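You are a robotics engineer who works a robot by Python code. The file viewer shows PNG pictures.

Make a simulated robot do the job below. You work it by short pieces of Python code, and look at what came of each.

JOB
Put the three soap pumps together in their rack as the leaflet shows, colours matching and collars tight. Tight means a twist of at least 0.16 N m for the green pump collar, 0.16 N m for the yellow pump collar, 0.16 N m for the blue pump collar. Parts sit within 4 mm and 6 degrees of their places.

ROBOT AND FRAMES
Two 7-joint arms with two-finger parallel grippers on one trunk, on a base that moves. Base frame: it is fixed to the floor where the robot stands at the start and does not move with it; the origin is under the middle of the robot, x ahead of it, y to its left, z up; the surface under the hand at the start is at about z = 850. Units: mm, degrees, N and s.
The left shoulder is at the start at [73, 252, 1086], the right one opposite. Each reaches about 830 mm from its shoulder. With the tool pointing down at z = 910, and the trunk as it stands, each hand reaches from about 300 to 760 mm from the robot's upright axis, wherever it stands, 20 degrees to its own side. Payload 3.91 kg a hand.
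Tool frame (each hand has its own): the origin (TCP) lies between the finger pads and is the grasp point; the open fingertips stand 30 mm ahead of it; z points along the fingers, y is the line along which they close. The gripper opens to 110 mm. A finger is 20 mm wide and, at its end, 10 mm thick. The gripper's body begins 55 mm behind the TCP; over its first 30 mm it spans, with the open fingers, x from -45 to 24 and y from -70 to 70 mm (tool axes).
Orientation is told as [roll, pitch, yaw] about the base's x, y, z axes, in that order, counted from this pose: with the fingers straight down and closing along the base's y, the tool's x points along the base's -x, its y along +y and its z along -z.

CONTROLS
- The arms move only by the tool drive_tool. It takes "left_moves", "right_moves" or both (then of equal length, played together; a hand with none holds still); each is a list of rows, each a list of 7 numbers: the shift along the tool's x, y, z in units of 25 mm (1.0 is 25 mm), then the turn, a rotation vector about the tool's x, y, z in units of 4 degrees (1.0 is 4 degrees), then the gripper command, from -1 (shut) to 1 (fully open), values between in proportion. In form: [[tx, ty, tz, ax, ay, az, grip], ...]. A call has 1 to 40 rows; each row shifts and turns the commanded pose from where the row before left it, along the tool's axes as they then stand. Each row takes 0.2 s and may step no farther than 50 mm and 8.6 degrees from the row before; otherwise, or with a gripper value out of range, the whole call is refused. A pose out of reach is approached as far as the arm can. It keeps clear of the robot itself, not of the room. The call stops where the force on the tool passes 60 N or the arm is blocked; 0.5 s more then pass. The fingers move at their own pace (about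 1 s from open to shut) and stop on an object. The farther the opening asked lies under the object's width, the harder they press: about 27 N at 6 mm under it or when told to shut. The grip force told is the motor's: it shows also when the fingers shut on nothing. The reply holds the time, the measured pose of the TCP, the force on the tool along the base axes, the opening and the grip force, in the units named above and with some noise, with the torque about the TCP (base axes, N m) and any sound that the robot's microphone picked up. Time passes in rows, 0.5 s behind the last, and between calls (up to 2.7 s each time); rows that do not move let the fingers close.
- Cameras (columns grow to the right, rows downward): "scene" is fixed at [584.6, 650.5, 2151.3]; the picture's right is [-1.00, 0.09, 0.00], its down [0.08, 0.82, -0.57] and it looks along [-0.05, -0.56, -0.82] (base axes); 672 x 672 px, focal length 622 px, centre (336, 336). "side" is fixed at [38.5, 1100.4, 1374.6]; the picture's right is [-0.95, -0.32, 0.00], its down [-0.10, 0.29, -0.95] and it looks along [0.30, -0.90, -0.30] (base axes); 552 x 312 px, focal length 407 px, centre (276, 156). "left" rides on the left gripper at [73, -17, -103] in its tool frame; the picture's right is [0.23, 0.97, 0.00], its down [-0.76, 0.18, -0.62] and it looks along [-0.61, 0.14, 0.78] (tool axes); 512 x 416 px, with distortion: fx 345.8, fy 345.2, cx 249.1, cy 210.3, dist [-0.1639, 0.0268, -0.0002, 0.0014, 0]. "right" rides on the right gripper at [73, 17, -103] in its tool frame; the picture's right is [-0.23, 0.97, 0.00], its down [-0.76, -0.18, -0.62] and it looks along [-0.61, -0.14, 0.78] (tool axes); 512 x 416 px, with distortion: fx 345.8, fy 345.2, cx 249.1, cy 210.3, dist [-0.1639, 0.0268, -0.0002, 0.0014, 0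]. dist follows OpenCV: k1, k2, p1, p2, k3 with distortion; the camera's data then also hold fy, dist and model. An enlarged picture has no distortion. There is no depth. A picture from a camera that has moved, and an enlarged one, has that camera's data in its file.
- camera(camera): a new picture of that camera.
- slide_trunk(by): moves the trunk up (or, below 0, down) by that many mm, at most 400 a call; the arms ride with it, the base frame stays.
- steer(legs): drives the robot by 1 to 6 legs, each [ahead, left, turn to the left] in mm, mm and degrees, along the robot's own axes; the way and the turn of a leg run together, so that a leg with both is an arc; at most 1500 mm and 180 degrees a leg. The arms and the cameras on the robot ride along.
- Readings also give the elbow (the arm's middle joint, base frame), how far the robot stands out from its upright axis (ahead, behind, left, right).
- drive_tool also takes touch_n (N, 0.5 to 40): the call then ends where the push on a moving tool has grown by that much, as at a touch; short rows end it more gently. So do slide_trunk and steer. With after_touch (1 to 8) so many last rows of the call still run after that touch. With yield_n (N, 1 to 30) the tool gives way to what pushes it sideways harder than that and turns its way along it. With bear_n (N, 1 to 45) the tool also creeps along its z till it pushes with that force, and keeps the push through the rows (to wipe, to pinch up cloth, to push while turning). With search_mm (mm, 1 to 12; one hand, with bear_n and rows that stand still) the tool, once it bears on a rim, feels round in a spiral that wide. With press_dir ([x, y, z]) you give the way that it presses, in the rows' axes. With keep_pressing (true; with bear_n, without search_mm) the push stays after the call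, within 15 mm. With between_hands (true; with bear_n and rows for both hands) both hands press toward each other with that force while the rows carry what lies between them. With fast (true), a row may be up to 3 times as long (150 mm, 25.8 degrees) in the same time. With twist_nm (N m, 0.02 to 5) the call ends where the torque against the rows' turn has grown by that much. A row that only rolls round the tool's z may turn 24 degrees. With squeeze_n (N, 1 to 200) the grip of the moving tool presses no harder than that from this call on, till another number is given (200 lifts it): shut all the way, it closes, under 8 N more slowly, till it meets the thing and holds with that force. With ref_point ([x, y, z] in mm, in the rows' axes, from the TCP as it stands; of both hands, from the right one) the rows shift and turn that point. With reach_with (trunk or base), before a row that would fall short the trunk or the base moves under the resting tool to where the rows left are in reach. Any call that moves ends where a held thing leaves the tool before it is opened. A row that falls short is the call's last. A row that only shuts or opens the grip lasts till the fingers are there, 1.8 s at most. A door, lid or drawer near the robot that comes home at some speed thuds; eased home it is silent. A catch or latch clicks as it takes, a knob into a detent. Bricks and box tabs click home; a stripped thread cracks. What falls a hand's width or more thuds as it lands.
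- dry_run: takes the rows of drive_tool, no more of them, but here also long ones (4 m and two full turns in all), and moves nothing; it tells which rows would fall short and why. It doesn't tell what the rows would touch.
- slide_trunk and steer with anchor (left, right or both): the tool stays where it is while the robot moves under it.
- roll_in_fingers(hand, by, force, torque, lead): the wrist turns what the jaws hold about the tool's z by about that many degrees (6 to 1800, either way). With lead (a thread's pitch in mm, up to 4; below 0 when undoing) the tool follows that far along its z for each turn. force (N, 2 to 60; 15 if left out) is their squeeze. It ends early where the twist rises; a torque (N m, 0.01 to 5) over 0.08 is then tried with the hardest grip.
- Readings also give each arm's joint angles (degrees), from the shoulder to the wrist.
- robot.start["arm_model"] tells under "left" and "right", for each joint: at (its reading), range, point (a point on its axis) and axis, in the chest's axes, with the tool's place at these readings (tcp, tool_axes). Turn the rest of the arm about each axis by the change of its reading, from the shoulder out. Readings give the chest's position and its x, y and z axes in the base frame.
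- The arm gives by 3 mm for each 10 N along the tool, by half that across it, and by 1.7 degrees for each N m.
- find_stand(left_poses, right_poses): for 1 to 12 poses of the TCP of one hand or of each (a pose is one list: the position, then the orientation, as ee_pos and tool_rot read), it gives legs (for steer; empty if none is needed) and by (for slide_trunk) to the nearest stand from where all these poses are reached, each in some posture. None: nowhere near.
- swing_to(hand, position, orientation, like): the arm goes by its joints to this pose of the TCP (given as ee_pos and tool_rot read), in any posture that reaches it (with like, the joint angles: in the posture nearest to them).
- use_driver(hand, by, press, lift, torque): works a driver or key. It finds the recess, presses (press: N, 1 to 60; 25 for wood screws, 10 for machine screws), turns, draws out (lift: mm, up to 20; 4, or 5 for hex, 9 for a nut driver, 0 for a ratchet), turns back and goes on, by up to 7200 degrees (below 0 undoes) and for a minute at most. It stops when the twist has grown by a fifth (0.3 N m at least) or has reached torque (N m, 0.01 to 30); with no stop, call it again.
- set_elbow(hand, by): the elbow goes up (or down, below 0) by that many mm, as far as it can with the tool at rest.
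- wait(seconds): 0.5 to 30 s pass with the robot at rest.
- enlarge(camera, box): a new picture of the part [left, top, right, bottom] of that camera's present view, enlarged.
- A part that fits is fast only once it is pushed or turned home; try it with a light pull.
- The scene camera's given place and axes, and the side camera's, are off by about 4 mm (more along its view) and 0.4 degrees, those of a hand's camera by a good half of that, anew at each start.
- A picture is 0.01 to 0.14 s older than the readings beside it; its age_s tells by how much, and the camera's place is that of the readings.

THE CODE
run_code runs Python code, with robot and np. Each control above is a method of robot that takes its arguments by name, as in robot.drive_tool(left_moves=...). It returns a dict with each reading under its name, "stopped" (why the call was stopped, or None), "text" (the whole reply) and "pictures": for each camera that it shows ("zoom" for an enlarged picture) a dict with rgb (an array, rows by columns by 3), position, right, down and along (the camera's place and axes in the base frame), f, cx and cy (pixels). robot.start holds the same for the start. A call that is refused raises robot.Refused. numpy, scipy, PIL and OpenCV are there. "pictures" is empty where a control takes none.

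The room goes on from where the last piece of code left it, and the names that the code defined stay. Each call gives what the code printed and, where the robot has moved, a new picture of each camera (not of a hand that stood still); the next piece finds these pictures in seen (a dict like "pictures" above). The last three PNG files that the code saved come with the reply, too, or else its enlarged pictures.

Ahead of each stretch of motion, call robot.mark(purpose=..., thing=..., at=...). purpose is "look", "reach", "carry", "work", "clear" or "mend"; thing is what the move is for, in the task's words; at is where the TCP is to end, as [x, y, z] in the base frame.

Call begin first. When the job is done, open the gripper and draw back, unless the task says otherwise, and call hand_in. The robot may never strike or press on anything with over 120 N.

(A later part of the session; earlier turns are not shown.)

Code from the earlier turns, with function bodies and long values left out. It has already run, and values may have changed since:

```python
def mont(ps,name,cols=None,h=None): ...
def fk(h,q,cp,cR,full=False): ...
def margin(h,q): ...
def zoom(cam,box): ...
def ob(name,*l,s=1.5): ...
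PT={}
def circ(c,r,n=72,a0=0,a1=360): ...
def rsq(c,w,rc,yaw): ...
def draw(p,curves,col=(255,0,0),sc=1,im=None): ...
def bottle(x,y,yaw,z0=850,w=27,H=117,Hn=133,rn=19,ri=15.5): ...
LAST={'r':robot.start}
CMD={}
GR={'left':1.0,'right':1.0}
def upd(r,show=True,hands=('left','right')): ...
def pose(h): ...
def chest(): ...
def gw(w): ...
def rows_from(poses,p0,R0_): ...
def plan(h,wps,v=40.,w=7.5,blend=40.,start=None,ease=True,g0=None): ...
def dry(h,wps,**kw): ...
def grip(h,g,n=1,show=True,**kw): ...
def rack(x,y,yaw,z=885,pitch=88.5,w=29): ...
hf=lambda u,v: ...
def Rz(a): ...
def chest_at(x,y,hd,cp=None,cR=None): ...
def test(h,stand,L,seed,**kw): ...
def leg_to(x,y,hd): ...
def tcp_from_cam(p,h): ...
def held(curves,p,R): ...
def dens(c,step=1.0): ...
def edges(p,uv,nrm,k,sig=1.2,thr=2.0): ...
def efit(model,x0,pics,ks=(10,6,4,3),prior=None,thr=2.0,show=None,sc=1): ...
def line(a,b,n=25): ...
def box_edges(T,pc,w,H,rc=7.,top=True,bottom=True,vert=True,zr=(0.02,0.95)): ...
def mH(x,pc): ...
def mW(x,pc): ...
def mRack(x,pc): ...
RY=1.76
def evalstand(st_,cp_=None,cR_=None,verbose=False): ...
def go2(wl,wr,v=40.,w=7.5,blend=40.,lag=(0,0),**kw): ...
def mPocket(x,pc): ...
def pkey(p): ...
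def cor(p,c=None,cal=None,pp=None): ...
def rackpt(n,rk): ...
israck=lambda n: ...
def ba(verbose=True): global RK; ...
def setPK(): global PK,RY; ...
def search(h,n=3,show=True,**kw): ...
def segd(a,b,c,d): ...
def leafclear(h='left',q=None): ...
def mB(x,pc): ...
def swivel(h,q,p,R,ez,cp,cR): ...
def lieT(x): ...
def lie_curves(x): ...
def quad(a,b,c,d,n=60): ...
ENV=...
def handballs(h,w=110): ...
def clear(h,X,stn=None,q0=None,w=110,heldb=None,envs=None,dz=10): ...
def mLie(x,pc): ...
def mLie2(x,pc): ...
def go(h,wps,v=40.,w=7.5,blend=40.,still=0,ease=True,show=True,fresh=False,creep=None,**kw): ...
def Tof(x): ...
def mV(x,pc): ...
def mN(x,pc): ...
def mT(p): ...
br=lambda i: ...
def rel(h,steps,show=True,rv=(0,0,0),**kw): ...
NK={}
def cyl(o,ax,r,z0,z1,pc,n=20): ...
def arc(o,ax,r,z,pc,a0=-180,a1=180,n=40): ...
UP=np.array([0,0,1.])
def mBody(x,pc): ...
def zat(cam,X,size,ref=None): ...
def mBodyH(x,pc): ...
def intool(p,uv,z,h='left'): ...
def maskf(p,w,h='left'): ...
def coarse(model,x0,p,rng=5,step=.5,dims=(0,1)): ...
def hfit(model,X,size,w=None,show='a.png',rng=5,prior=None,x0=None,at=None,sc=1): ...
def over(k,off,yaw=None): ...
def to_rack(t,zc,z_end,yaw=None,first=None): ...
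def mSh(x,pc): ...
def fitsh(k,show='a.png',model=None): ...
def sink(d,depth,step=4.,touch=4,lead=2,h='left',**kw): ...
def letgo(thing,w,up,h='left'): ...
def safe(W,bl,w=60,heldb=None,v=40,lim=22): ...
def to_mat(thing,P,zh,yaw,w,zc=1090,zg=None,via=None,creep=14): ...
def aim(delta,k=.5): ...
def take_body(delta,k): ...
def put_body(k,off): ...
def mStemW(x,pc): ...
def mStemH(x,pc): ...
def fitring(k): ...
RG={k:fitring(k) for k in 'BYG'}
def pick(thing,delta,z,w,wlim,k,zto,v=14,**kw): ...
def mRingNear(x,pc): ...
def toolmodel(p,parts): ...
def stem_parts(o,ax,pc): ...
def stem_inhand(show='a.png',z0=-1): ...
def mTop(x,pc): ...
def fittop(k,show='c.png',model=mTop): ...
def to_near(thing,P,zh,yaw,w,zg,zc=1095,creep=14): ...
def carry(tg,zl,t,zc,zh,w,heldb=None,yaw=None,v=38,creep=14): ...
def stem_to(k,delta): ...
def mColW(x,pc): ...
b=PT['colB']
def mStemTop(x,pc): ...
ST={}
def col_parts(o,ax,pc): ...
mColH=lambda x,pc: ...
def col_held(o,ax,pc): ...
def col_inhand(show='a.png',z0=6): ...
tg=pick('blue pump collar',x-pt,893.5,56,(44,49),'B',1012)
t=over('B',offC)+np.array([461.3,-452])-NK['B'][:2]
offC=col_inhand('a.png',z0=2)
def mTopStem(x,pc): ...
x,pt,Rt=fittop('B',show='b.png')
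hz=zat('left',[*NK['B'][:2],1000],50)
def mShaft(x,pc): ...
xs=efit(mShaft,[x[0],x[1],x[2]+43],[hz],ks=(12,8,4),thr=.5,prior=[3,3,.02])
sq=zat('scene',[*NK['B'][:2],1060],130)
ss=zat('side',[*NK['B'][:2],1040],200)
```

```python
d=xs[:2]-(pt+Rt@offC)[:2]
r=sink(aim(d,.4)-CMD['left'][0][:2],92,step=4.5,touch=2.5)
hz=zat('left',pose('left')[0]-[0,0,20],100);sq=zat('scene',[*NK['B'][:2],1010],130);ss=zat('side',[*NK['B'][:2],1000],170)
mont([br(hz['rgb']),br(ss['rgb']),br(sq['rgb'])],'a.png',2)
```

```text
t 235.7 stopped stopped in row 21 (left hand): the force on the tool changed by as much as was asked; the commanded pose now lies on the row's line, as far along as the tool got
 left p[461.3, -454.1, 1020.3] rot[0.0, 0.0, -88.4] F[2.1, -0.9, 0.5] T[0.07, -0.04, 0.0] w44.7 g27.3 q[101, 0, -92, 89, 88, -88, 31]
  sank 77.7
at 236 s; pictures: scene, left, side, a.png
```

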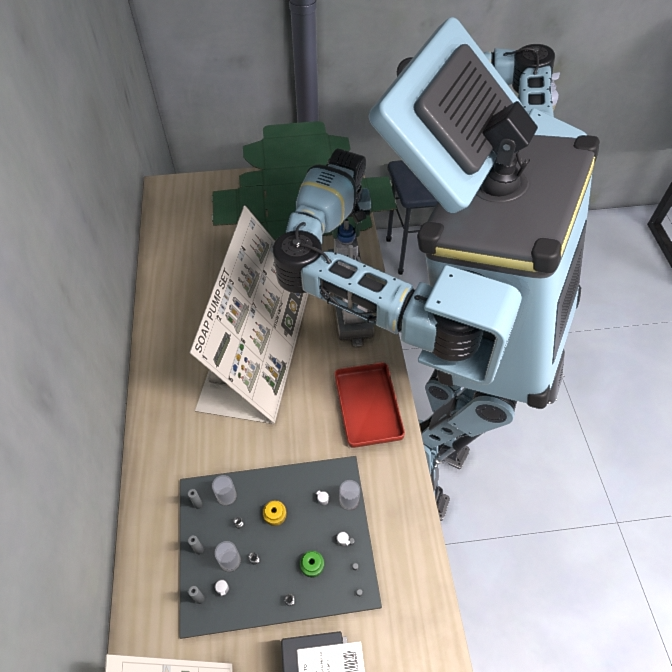

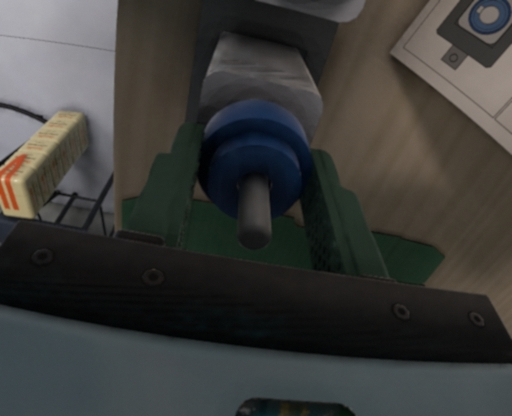

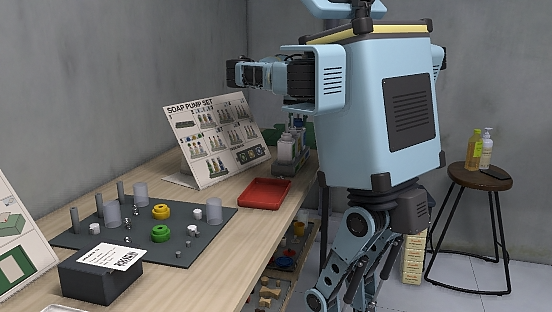

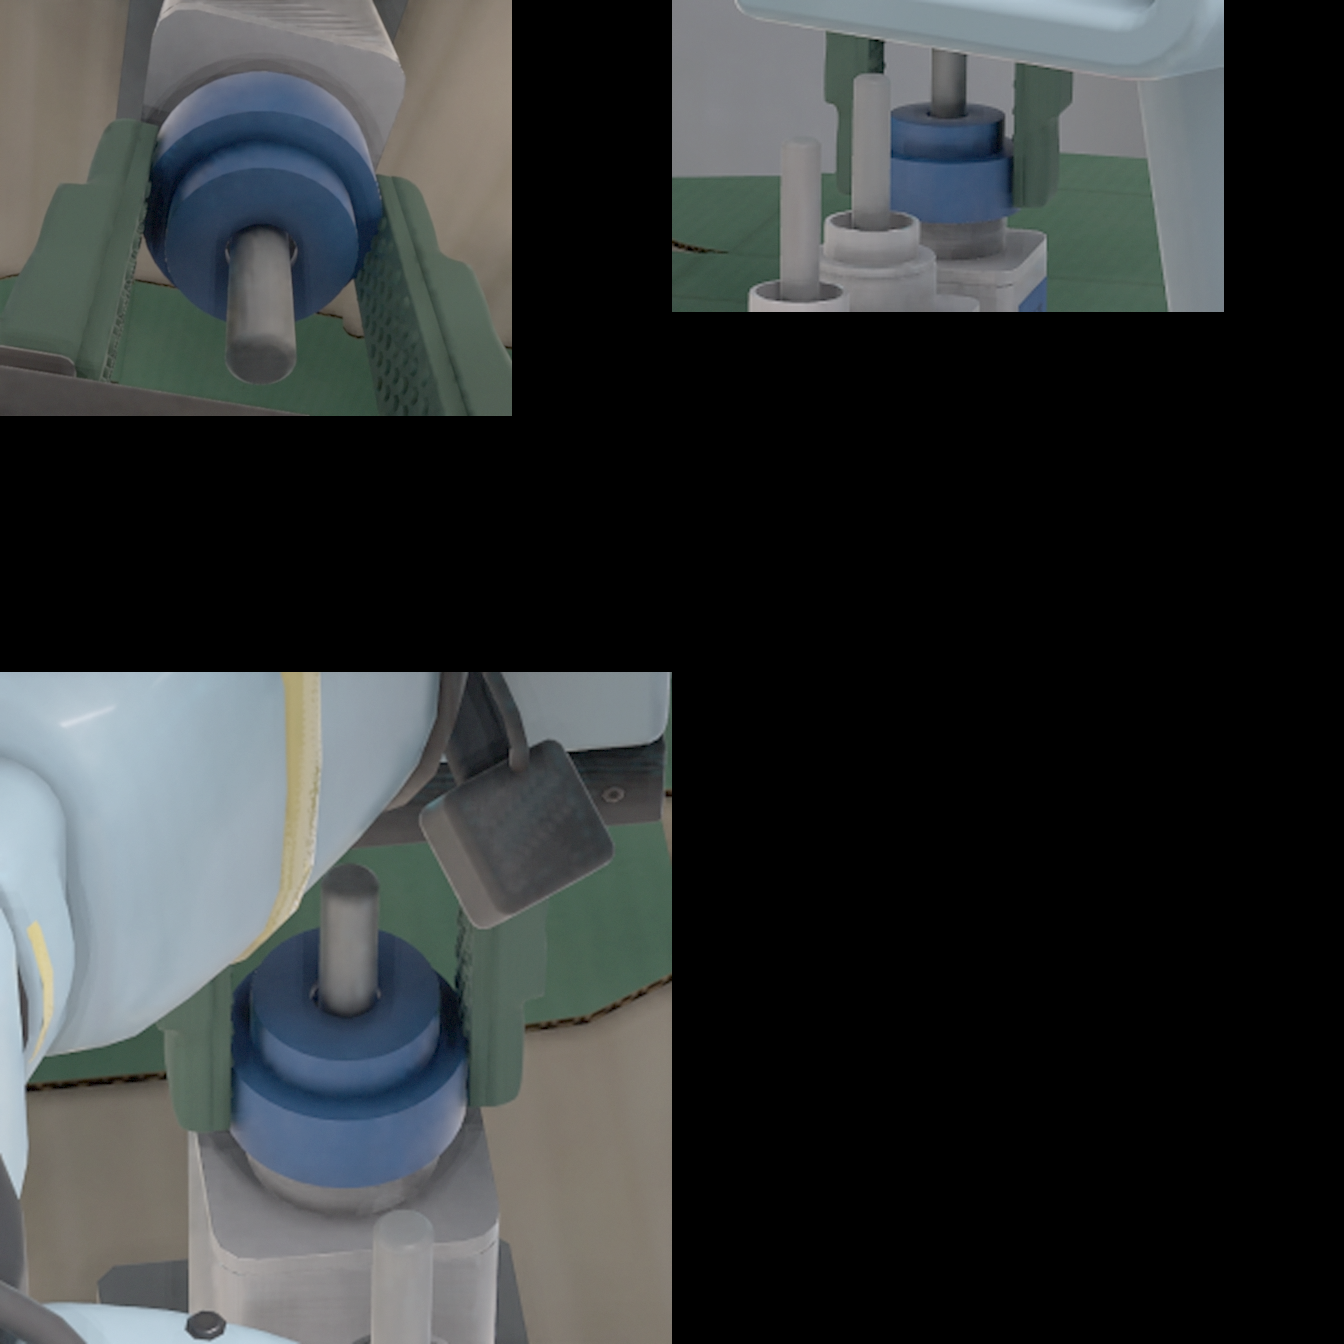

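```python
robot.mark(purpose='work',thing='blue pump collar',at=[461.8,-454.,1009.])
def extra(r): print('  ',[l for l in r['text'].split('\n') if not any(l.startswith(k) for k in('time','left_','right_','trunk','robot x','stands','chest'))])
def colz(k,show='a.png'):
    """height of the collar's top over the bottle's shoulder, from the side camera"""
    ss=zat('side',[*NK[k][:2],1000],170);return ss
z0=pose('left')[0][2]
rows=[[0,.02,0,0,0,0,-1]]+[[0,0,0,0,0,5,-1]]*9
print(robot.dry_run(left_moves=rows)['text'])
r=robot.drive_tool(left_moves=rows,bear_n=4,twist_nm=.14);upd(r,hands=('left',));extra(r);CMD.pop('left',None)
ss2=zat('side',[*NK['B'][:2],1000],170);hz=zat('left',pose('left')[0]-[0,0,20],100);mont([br(ss['rgb']),br(ss2['rgb']),br(hz['rgb'])],'a.png',2)
```

```text
every row is in reach
t 238.4 stopped None
 left p[462.5, -452.6, 1017.6] rot[0.1, -0.1, 91.7] F[0.3, 2.7, 3.6] T[0.26, -0.18, 0.03] w44.7 g26.8 q[100, 0, -91, 89, 86, -89, -149]
   ["left joints allow a turn about the tool's z of: [20.0, -330.0]"]
at 238 s; pictures: scene, left, side, a.png
```

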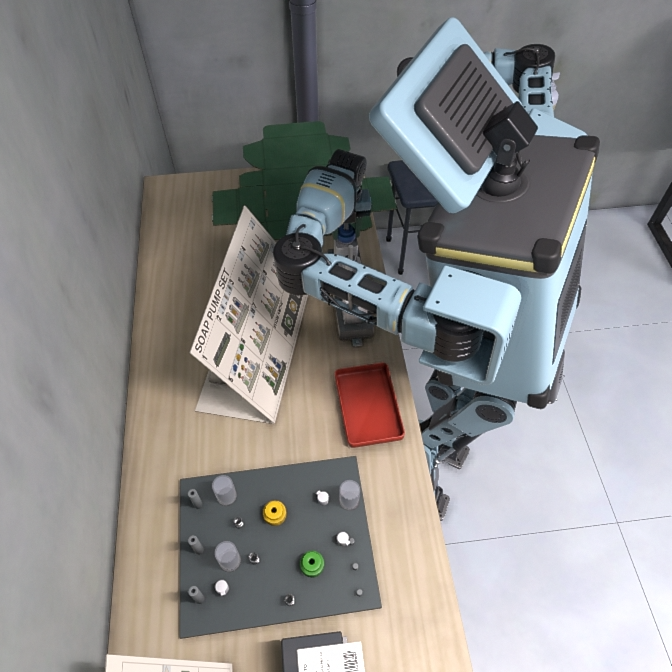

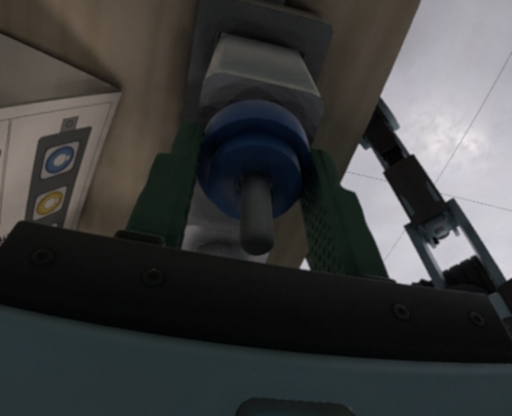

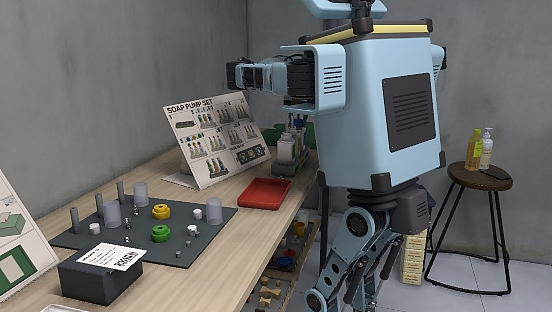

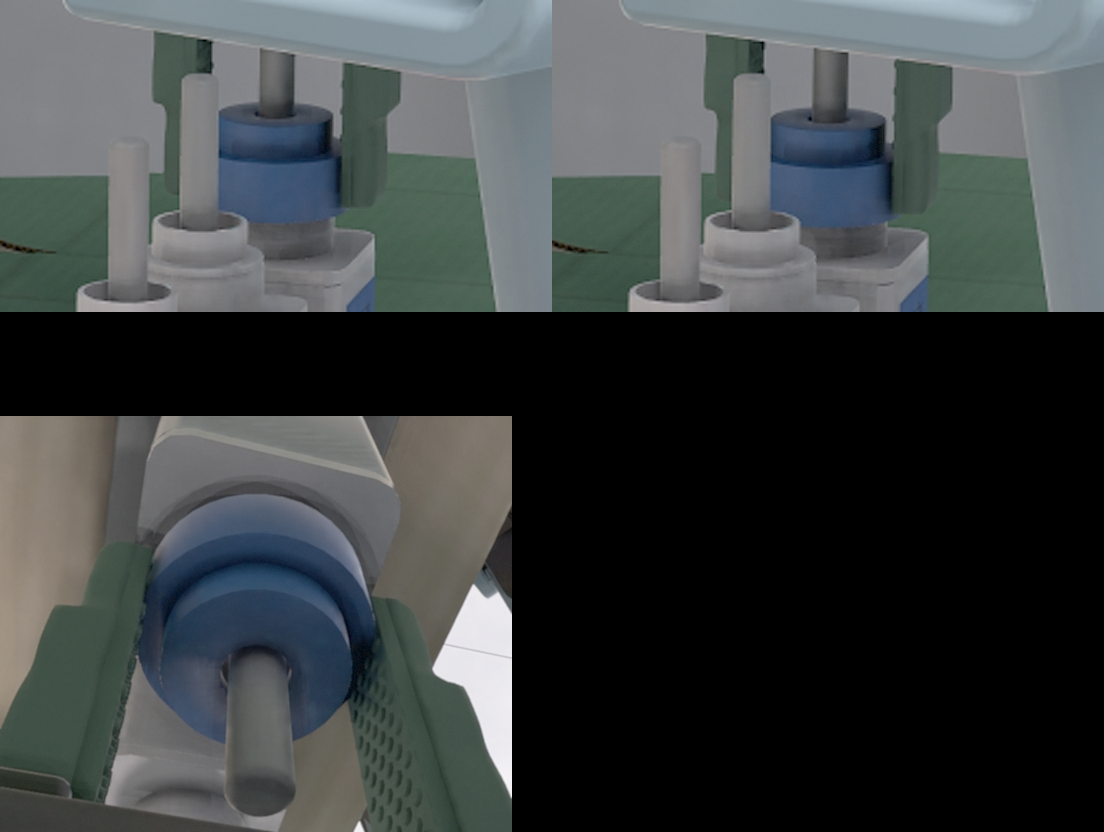

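```python
r=robot.roll_in_fingers(hand='left',by=660,force=15,torque=.24,lead=3.2);upd(r,hands=('left',));extra(r)
ss3=zat('side',[*NK['B'][:2],1000],170);hz=zat('left',pose('left')[0]-[0,0,20],100);mont([br(ss2['rgb']),br(ss3['rgb']),br(hz['rgb'])],'a.png',2)
```

```text
t 285.4 stopped None
 left p[461.9, -452.1, 1013.0] rot[-0.1, -1.1, 150.5] F[1.2, 0.5, 0.4] T[0.02, 0.0, -0.01] w68.0 g0.1 q[85, -1, -76, 88, 72, -104, -94]
   ['fingers rolled: 660.0', 'strokes: 5']
at 285 s; pictures: scene, left, side, a.png
```

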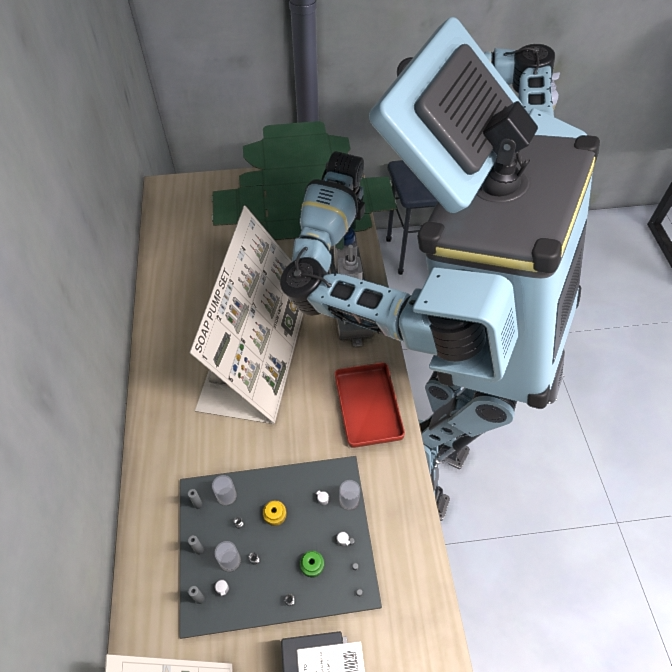

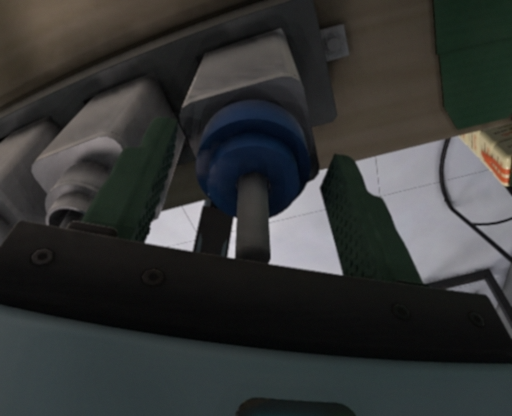

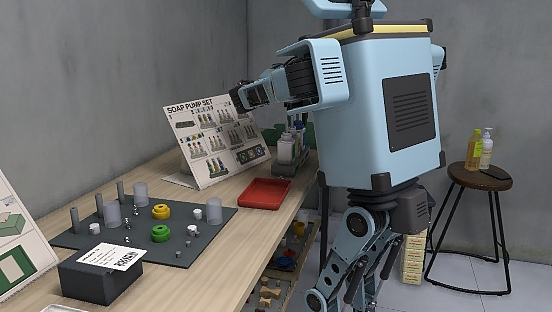

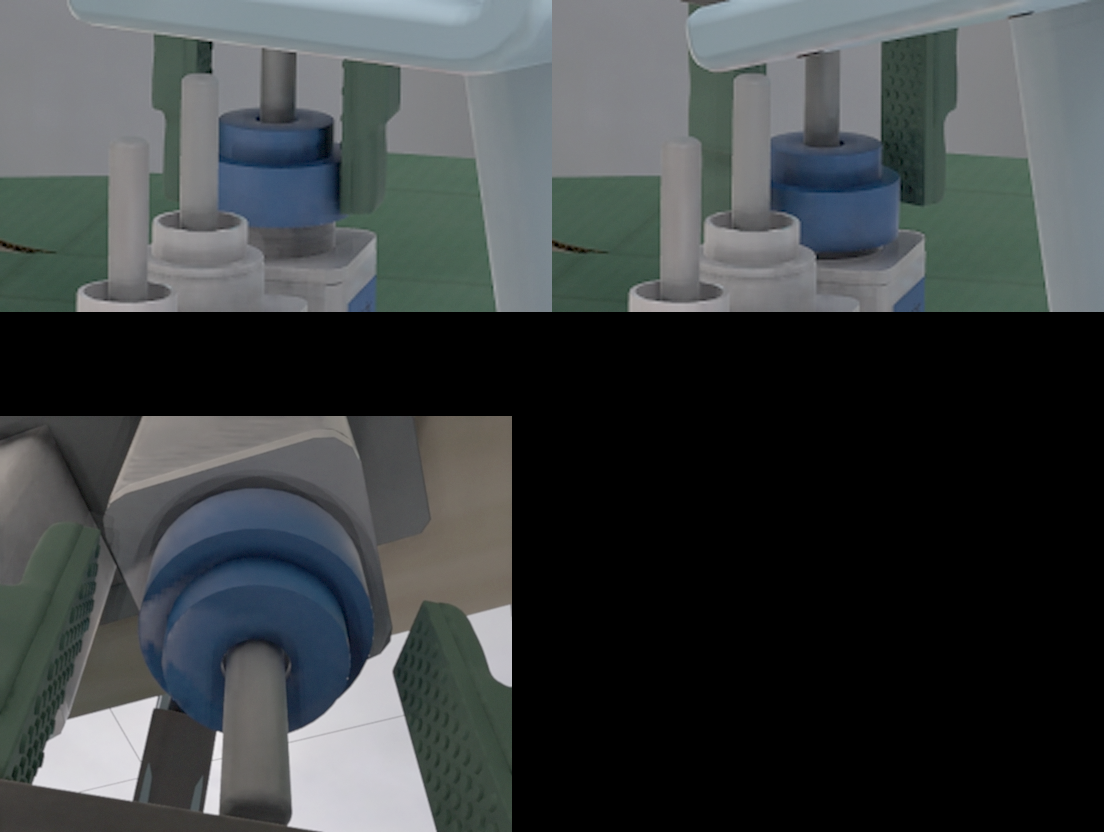

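```python
def armclear(h='left',q=None):
    cp,cR=chest();p,R,pts,_=fk(h,LAST['r'][h+'_joint angles'] if q is None else q,cp,cR,True);s=np.linspace(0,1,11)[:,None]
    F=pts[3]+(pts[5]-pts[3])*s;rf=np.array([72,60,50,48,50,60,63,63,63,55,55]);U=pts[1]+(pts[3]-pts[1])*s
    print('elbow',np.round(pts[3]),'fore-leaflet %.0f upper-leaflet %.0f'%((ENV['leaf'].query(F)[0]-rf).min(),(ENV['leaf'].query(U)[0]-58).min()),'lowest %.0f'%min((F[:,2]-rf).min(),(U[:,2]-58).min()))
armclear();print(LAST['r']['text'])
```

```text
elbow [ 570. -171. 1140.] fore-leaflet 116 upper-leaflet 130 lowest 1068
time: 285.4
left_ee_pos: [461.9, -452.1, 1013.0]
left_tool_rot: [-0.1, -1.1, 150.5]
left_contact_force: [1.2, 0.5, 0.4]
left_mean force: [0.05, 0.16, 0.03]
left_torque: [0.02, 0.0, -0.01]
left_width: 68.0
left_grasp_force: 0.1
left_joint angles: [85.3, -1.4, -75.8, 88.0, 72.1, -103.5, -93.7]
left_elbow: [571.2, -169.8, 1139.0]
right_ee_pos: [231.4, -718.5, 1043.4]
right_tool_rot: [-0.2, 34.3, -75.1]
right_contact_force: [0.4, -1.2, 0.7]
right_mean force: [0.04, 0.09, -0.13]
right_torque: [-0.01, 0.0, 0.01]
right_width: 82.7
right_grasp_force: 0.1
right_joint angles: [114.8, 80.6, -109.3, 100.2, -59.0, 97.7, -116.3]
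right_elbow: [-33.8, -732.7, 1241.8]
trunk travel left (down, up): [-489.0, 25.0]
robot x, y, heading: [165.2, -182.3, -30.8]
stands out: [496.0, 280.0, 310.0, 639.0]
chest position: [169.9, -185.1, 1240.4]
chest axes: [[0.8388, -0.4938, -0.2292], [0.5073, 0.8618, 0.0], [0.1976, -0.1163, 0.9734]]
fingers rolled: 660.0
strokes: 5
at 285 s; pictures: none, as the robot has not moved
```

```python
r=robot.roll_in_fingers(hand='left',by=540,force=15,torque=.24,lead=4);upd(r,hands=('left',));extra(r);armclear()
ss4=zat('side',[*NK['B'][:2],1000],170);hz=zat('left',pose('left')[0]-[0,0,20],100);mont([br(ss3['rgb']),br(ss4['rgb']),br(hz['rgb'])],'a.png',2)
```

```text
t 298.8 stopped the twist at the wrist rose to the torque asked for
 left p[463.0, -452.5, 1011.3] rot[-0.7, -1.0, 153.9] F[-0.7, -0.1, 0.0] T[0.0, 0.0, -0.02] w68.0 g0.0 q[85, -2, -75, 88, 71, -105, -91]
   ['fingers rolled: 41.0', 'strokes: 2', 'stopped: the twist at the wrist rose to the torque asked for']
elbow [ 567. -172. 1137.] fore-leaflet 116 upper-leaflet 130 lowest 1065
at 299 s; pictures: scene, left, side, a.png
```

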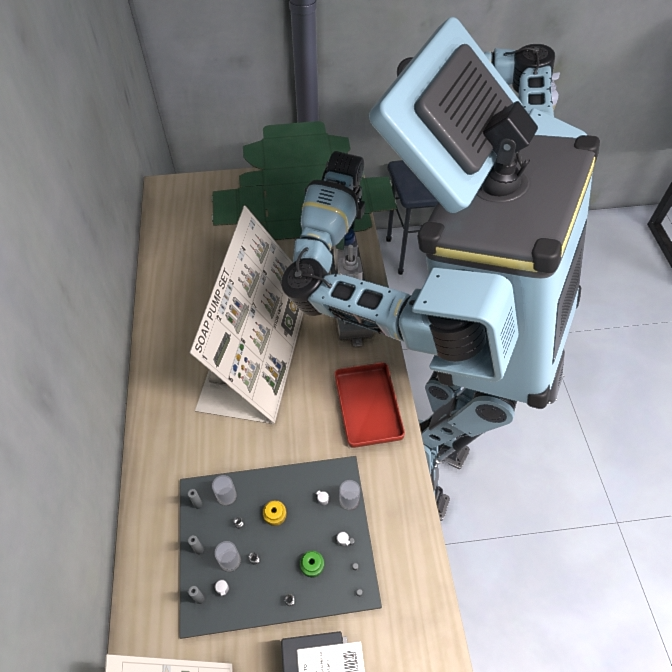

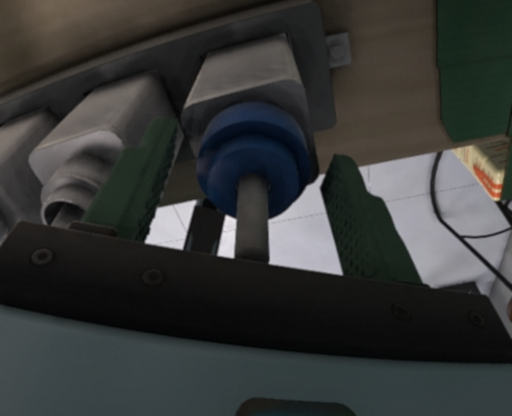

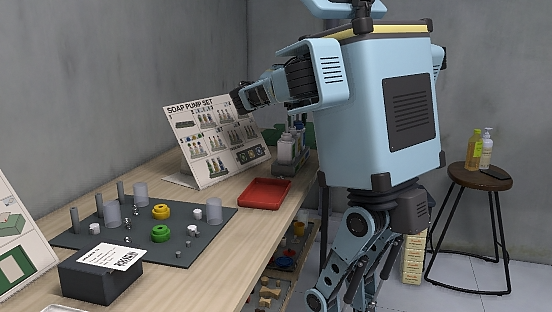

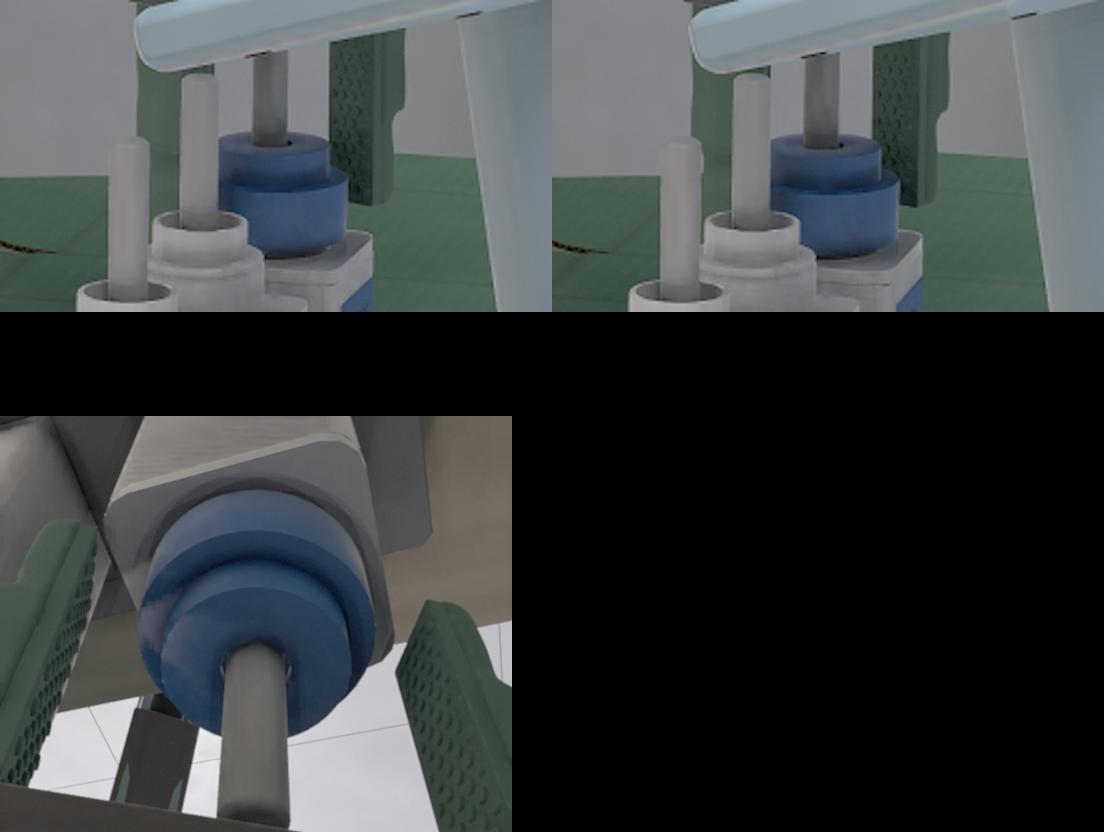

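```python
def rise(thing,up=78):
    p,R=pose('left');e=np.array(LAST['r']['left_tool_rot'],float);j7=LAST['r']['left_joint angles'][6]
    e[2]+=360*np.round((j7-122-e[2])/360);CMD['left']=(p,e);GR['left']=gw(LAST['r']['left_width'])
    robot.mark(purpose='clear',thing=thing,at=[float(p[0]),float(p[1]),float(p[2]+up)])
    return go('left',[(p+[0,0,up],[0,0,e[2]+np.clip(-120-e[2],-20,20)],None)],v=32)
rise('blue pump collar',80)
b=PT['colY'];to_near('yellow pump collar',b,937,-40,64,894)
x,pt,Rt,hz=hfit(mColH,b,80,at=b-[0,0,10],rng=4);print(b)
mont([br(zat('scene',[*NK['Y'][:2],1010],260)['rgb']),br(zat('side',[*NK['Y'][:2],1010],220)['rgb'])],'c.png')
```

```text
t 300.3 stopped None
 left p[464.6, -452.8, 1094.4] rot[0.1, 0.1, 173.7] F[-0.4, 0.1, 0.4] T[-0.01, -0.03, -0.02] w68.0 g0.1 q[101, 0, -80, 88, 88, -100, -67]
  off [ 1.6 -0.3  3.1] rows 5 elbow [584.0, -173.5, 1230.2]
  leaflet 93; 24 every row is in reach
t 305.9 stopped None
 left p[677.2, 208.1, 936.3] rot[-0.1, -0.3, -40.2] F[-0.3, -0.3, 0.3] T[0.01, 0.02, 0.01] w64.0 g0.0 q[87, 106, -98, 108, 87, -66, -7]
  off [ 1.2 -0.2 -0.7] rows 27 elbow [426.9, 337.4, 1252.6]
fit [676.55 208.41 888.14] n 173 med 0.18 inl 0.98
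  cam tcp [677.3 208.2 935.8] part-tcp [ -0.7   0.2 -47.7] in tool [ 0.9 -0.2 47.7]
[676.  208.3 887.1]
at 306 s; pictures: scene, left, side, a.png, c.png
```

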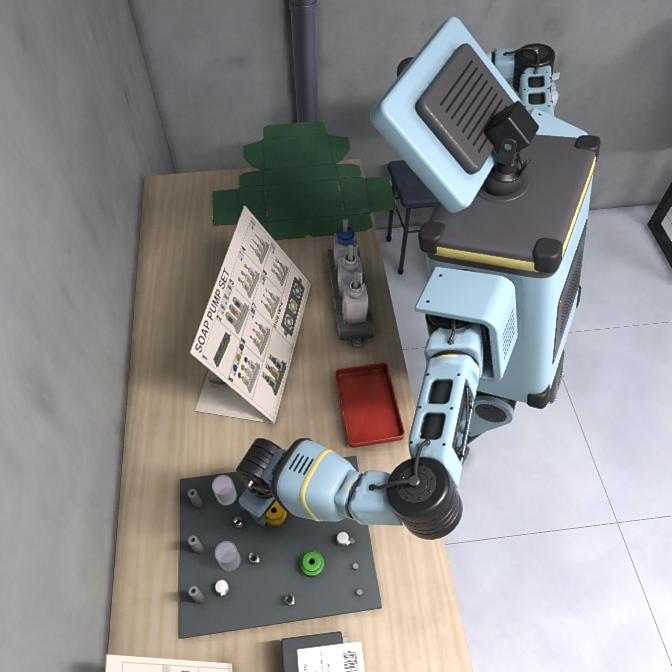

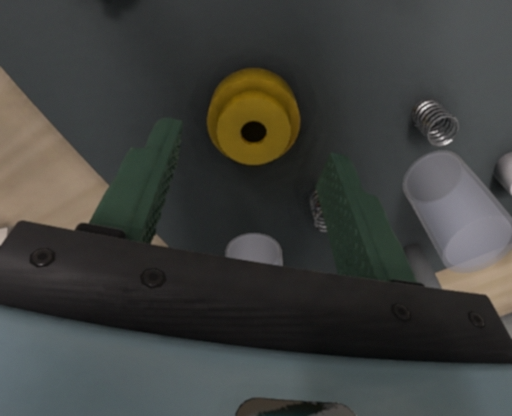

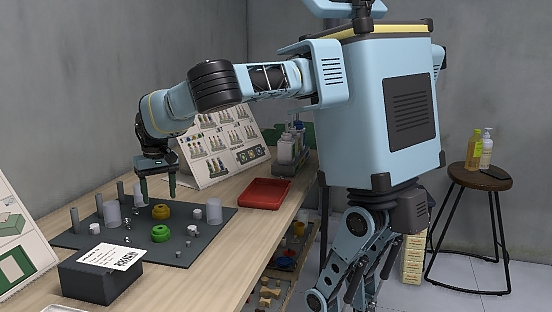

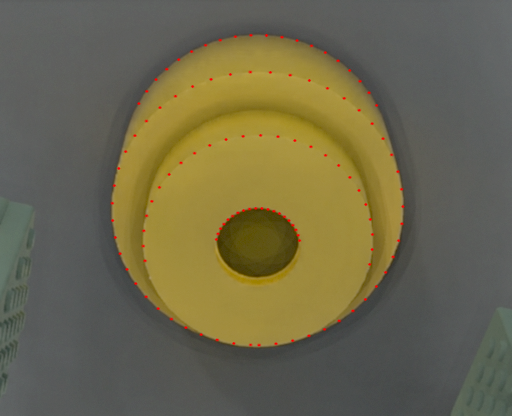

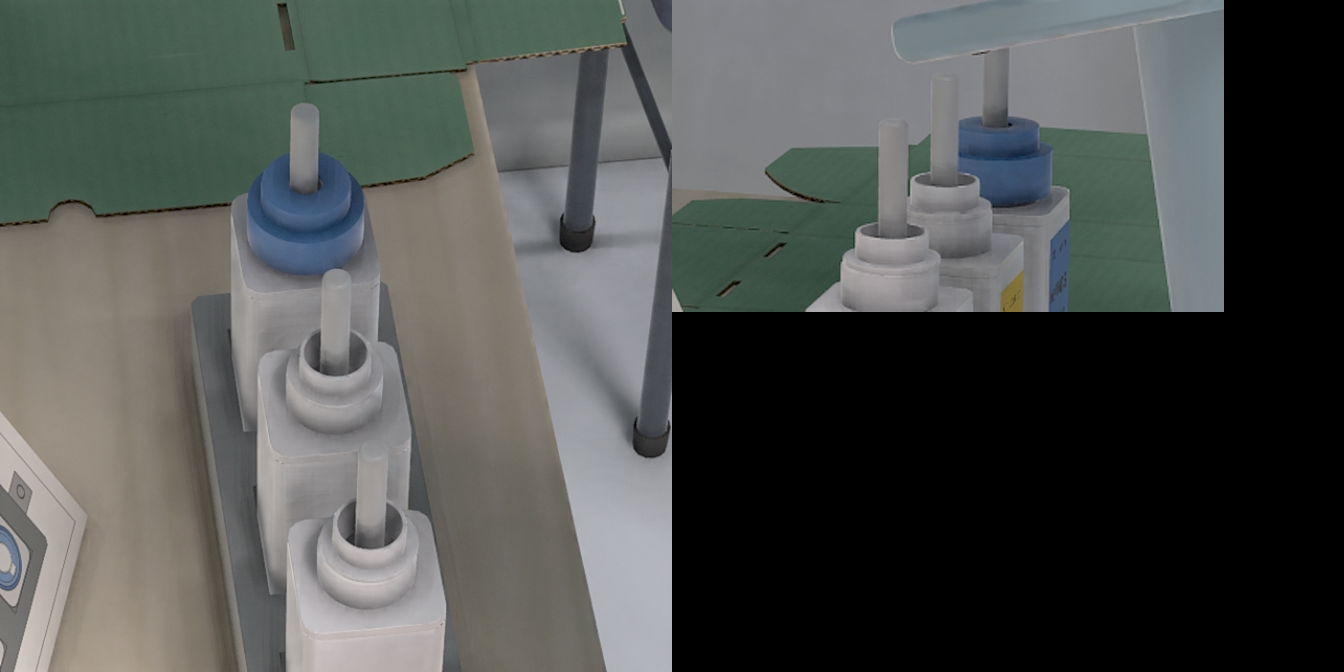

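```python
CN={'B':'blue','Y':'yellow','G':'green'}
def collar_to(k,delta):
    tg=pick(CN[k]+' pump collar',delta,894,55,(44,49),k,1012)
    off=col_inhand('a.png',z0=4);assert abs(off[0])<3
    t=over(k,off)+RG[k][:2]-NK[k][:2]
    carry(tg,975,t,1135,1101,47,np.array([(0,0,20,26)]))
    off=col_inhand('a.png',z0=4);x,pt,Rt=fittop(k,show='b.png');hz=zat('left',[*NK[k][:2],1000],50)
    xs=efit(mShaft,[x[0],x[1],x[2]+43],[hz],ks=(14,8,4),thr=.5,prior=[3,3,.02])
    c=pt+Rt@off;print('bottle-hole',x[3:5]-c[:2],'ring-hole',x[:2]-c[:2],'shaft-hole',xs[:2]-c[:2],'hole over stem top',c[2]-xs[2])
    mont([br(draw(hz,mShaft(xs,cor(hz)))),br(zat('scene',[*NK[k][:2],1060],130)['rgb'])],'c.png');return xs[:2]-c[:2],x[3:5]-c[:2],off
d,db,offC=collar_to('Y',x-pt)
```

```text
t 307.7 stopped None
 left p[676.7, 207.7, 892.1] rot[-0.1, -0.4, -39.9] F[0.2, 0.2, 0.0] T[-0.03, 0.02, 0.0] w55.8 g0.1 q[84, 103, -103, 106, 85, -58, -6]
  off [ 0.8 -0.7 -1.9] rows 5 elbow [444.3, 330.2, 1243.8]
t 308.5 stopped None
 left p[676.7, 207.8, 892.0] rot[-0.1, -0.4, -39.9] F[-0.1, -0.3, -0.5] T[-0.01, -0.04, 0.03] w46.6 g27.1 q[84, 103, -103, 106, 85, -58, -6]
fit [-0.31  4.06  0.2  -0.2 ] n 141 med 0.21 inl 0.96
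  leaflet 125; 22 every row is in reach
t 314.0 stopped None
 left p[461.8, -364.3, 1100.7] rot[0.1, -0.1, -88.3] F[0.7, -0.3, -0.4] T[-0.01, 0.01, 0.01] w45.7 g24.0 q[106, 14, -84, 110, 95, -95, 39]
  off [ 1.4  0.1 -0.3] rows 25 elbow [623.6, -103.7, 1260.2]
fit [-1.11  5.47 -0.63 -0.05] n 144 med 0.21 inl 0.95
fit [ 460.6  -365.46  974.06    1.85] n 170 med 0.20 inl 0.96
fit [ 460.64 -364.74 1002.53  460.6  -365.45    1.84] n 232 med 0.25 inl 0.94
fit [ 461.05 -363.83 1045.53] n 51 med 0.20 inl 1.00
bottle-hole [-1.3 -0.9] ring-hole [-1.3 -0.2] shaft-hole [-0.9  0.7] hole over stem top 48.36892712017993
at 314 s; pictures: scene, left, side, a.png, b.png, c.png
```

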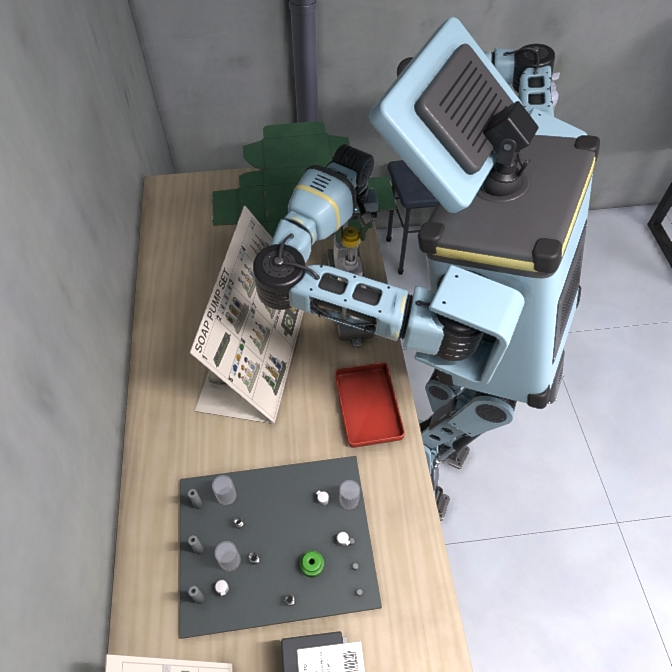

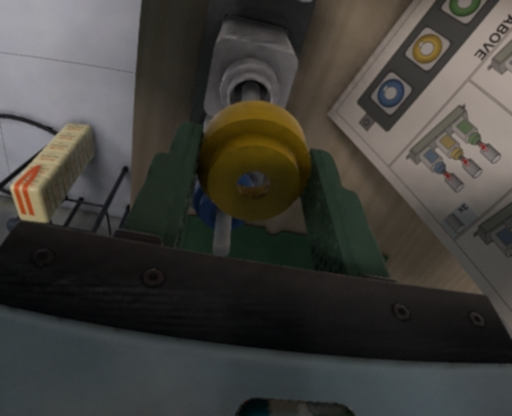

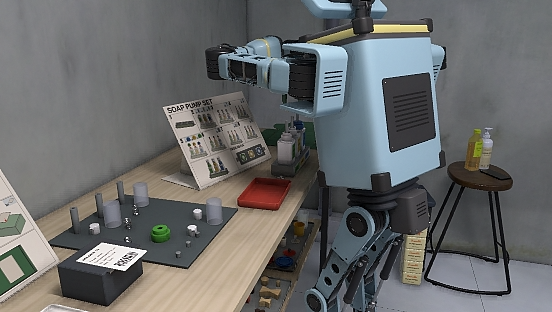

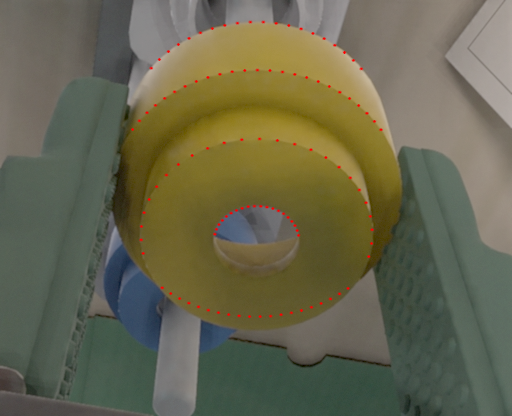

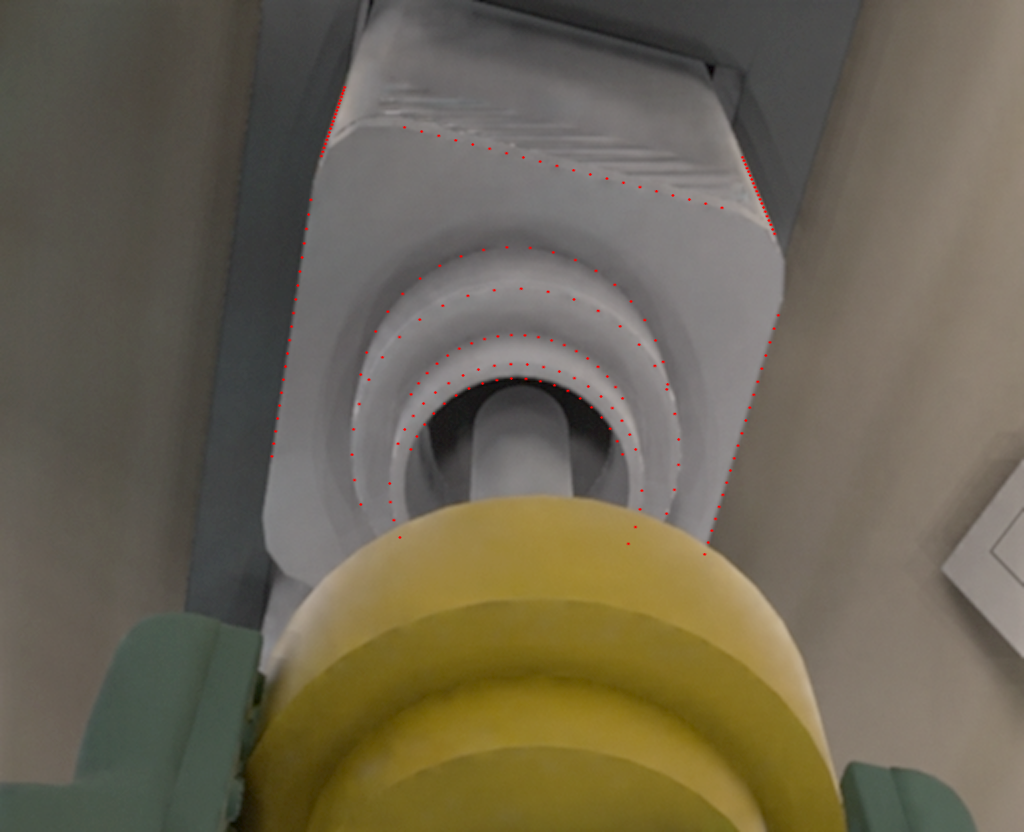

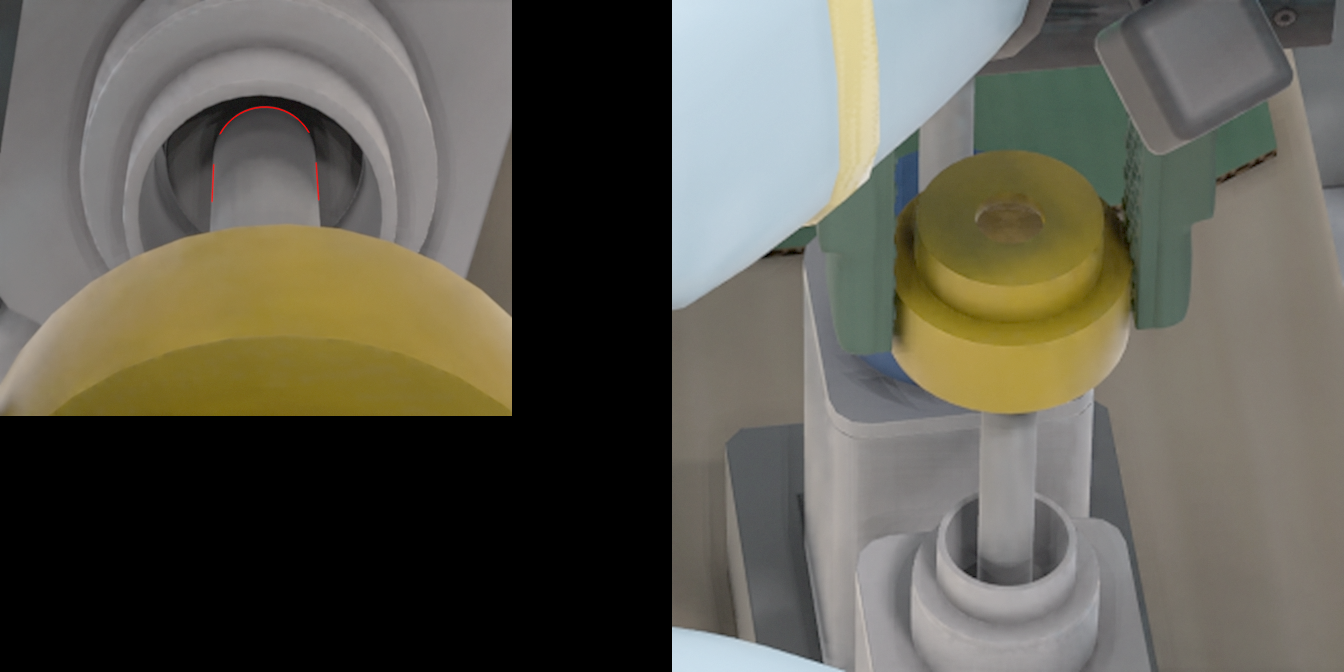

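```python
def collar_down(k,d,db):
    c=CMD['left'][0][:2];d1=aim(d,.4)-c;d2=aim(db,.4)-c
    st=[(d1[0]*.5,d1[1]*.5,-2,0),(*d1,-5,0)]+[(*(d1+(d2-d1)*np.clip((z-56)/14,0,1)),-z,0) for z in np.arange(9.5,90,4.5)]
    r=rel('left',st,touch_n=2.5);z=pose('left')[0][2]
    ss=zat('side',[*NK[k][:2],1000],170);hz=zat('left',pose('left')[0]-[0,0,20],100);mont([br(ss['rgb']),br(hz['rgb'])],'a.png');return z
def collar_start(k,n=9):
    p=pose('left')[0];robot.mark(purpose='work',thing=CN[k]+' pump collar',at=[float(p[0]),float(p[1]),float(p[2]-10)])
    rows=[[0,0,0,0,0,5,-1]]*n;t=robot.dry_run(left_moves=rows)['text'];assert t.startswith('every'),t
    r=robot.drive_tool(left_moves=rows,bear_n=4,twist_nm=.14);upd(r,hands=('left',));extra(r);CMD.pop('left',None);armclear()
    ss=zat('side',[*NK[k][:2],1000],170);hz=zat('left',pose('left')[0]-[0,0,20],100);mont([br(ss['rgb']),br(hz['rgb'])],'b.png');return r
z=collar_down('Y',np.array([-1.0,.2]),np.array([-1.3,-1.1]))
if 1019<z<1025: collar_start('Y')
```

```text
t 318.4 stopped stopped in row 19 (left hand): the force on the tool changed by as much as was asked; the commanded pose now lies on the row's line, as far along as the tool got
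 left p[461.6, -367.2, 1025.8] rot[0.1, -0.1, -88.3] F[0.3, -0.4, -0.3] T[0.01, 0.0, 0.01] w45.6 g24.3 q[99, 13, -90, 110, 86, -91, 39]
at 318 s; pictures: scene, left, side, a.png
```

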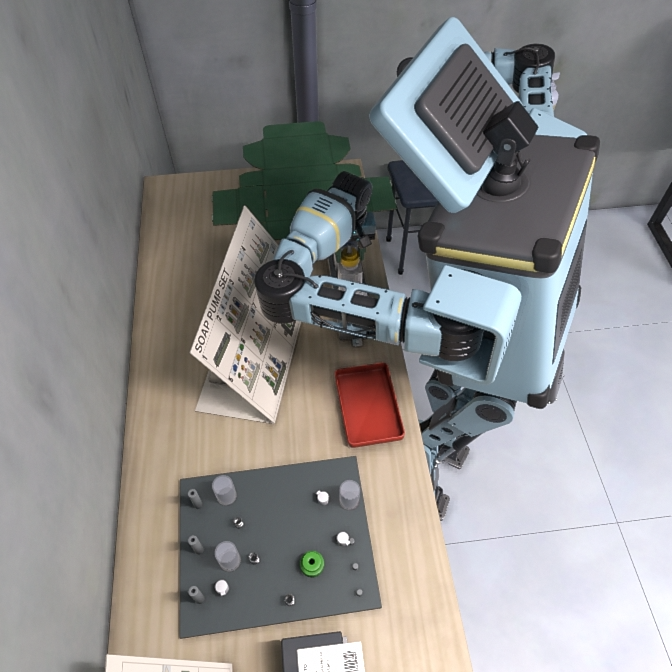

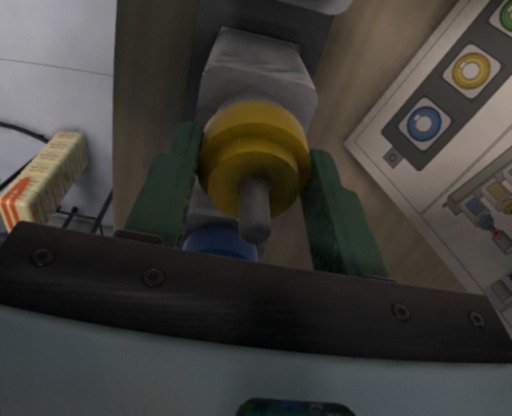

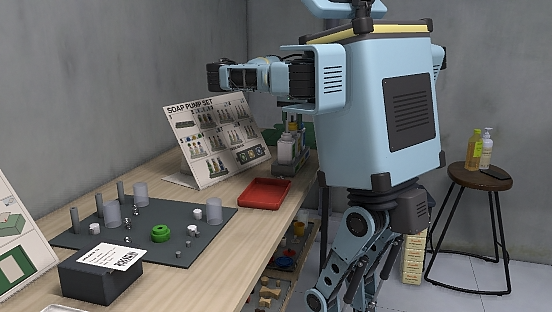

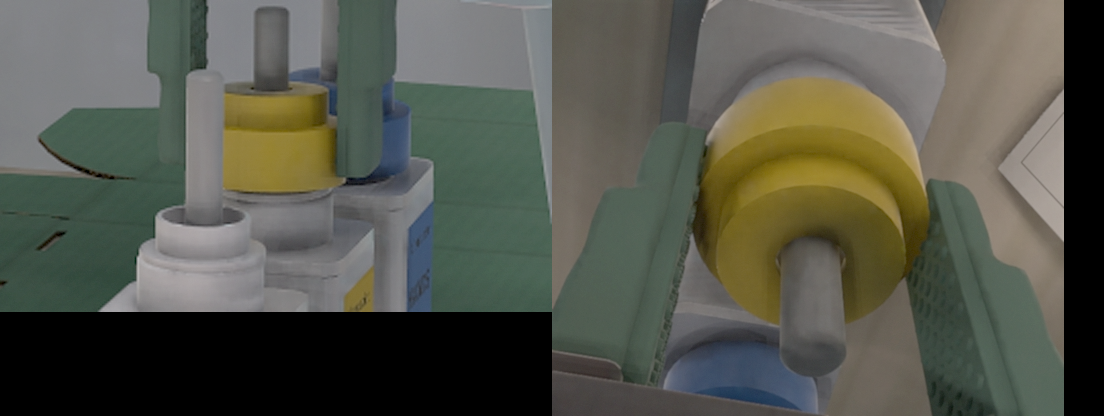

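```python
def mSh2(x,pc):
    o=np.array(x[:3]);R=Rz(x[3]);W_=lambda l:(R@l.T).T+o
    return [W_(line([-19,28,0],[19,28,0],40)),W_(line([28,0,0],[28,19,0],30)),W_(line([-28,5,0],[-28,19,0],30))]+box_edges((o-[0,0,115],R),pc,28.,115.,rc=8,top=False,bottom=False,zr=(.6,.95))
def col_vs_bottle(k):
    off=col_inhand('a.png',z0=4.5);hz=zat('left',[*NK[k][:2],965],120);maskf(hz,LAST['r']['left_width']);pt,Rt=tcp_from_cam(hz,'left')
    xs=coarse(mSh2,[*NK[k][:2],973.7,RY],hz,4);xs=efit(mSh2,xs,[hz],ks=(8,5,3),thr=.6,prior=[3,3,1.5,1],show='b.png',sc=2)
    c=pt+Rt@off;print('bottle-collar',xs[:2]-c[:2],'collar top over shoulder %.1f'%(c[2]-xs[2]));return xs[:2]-c[:2]
db=col_vs_bottle('Y')
```

```text
fit [-0.55  0.55 -1.96 -0.19] n 98 med 0.24 inl 0.98
fit [ 460.88 -365.77  974.7     1.74] n 148 med 0.19 inl 0.93
bottle-collar [-1.2  1.4] collar top over shoulder 50.7
at 318 s; pictures: a.png, b.png
```

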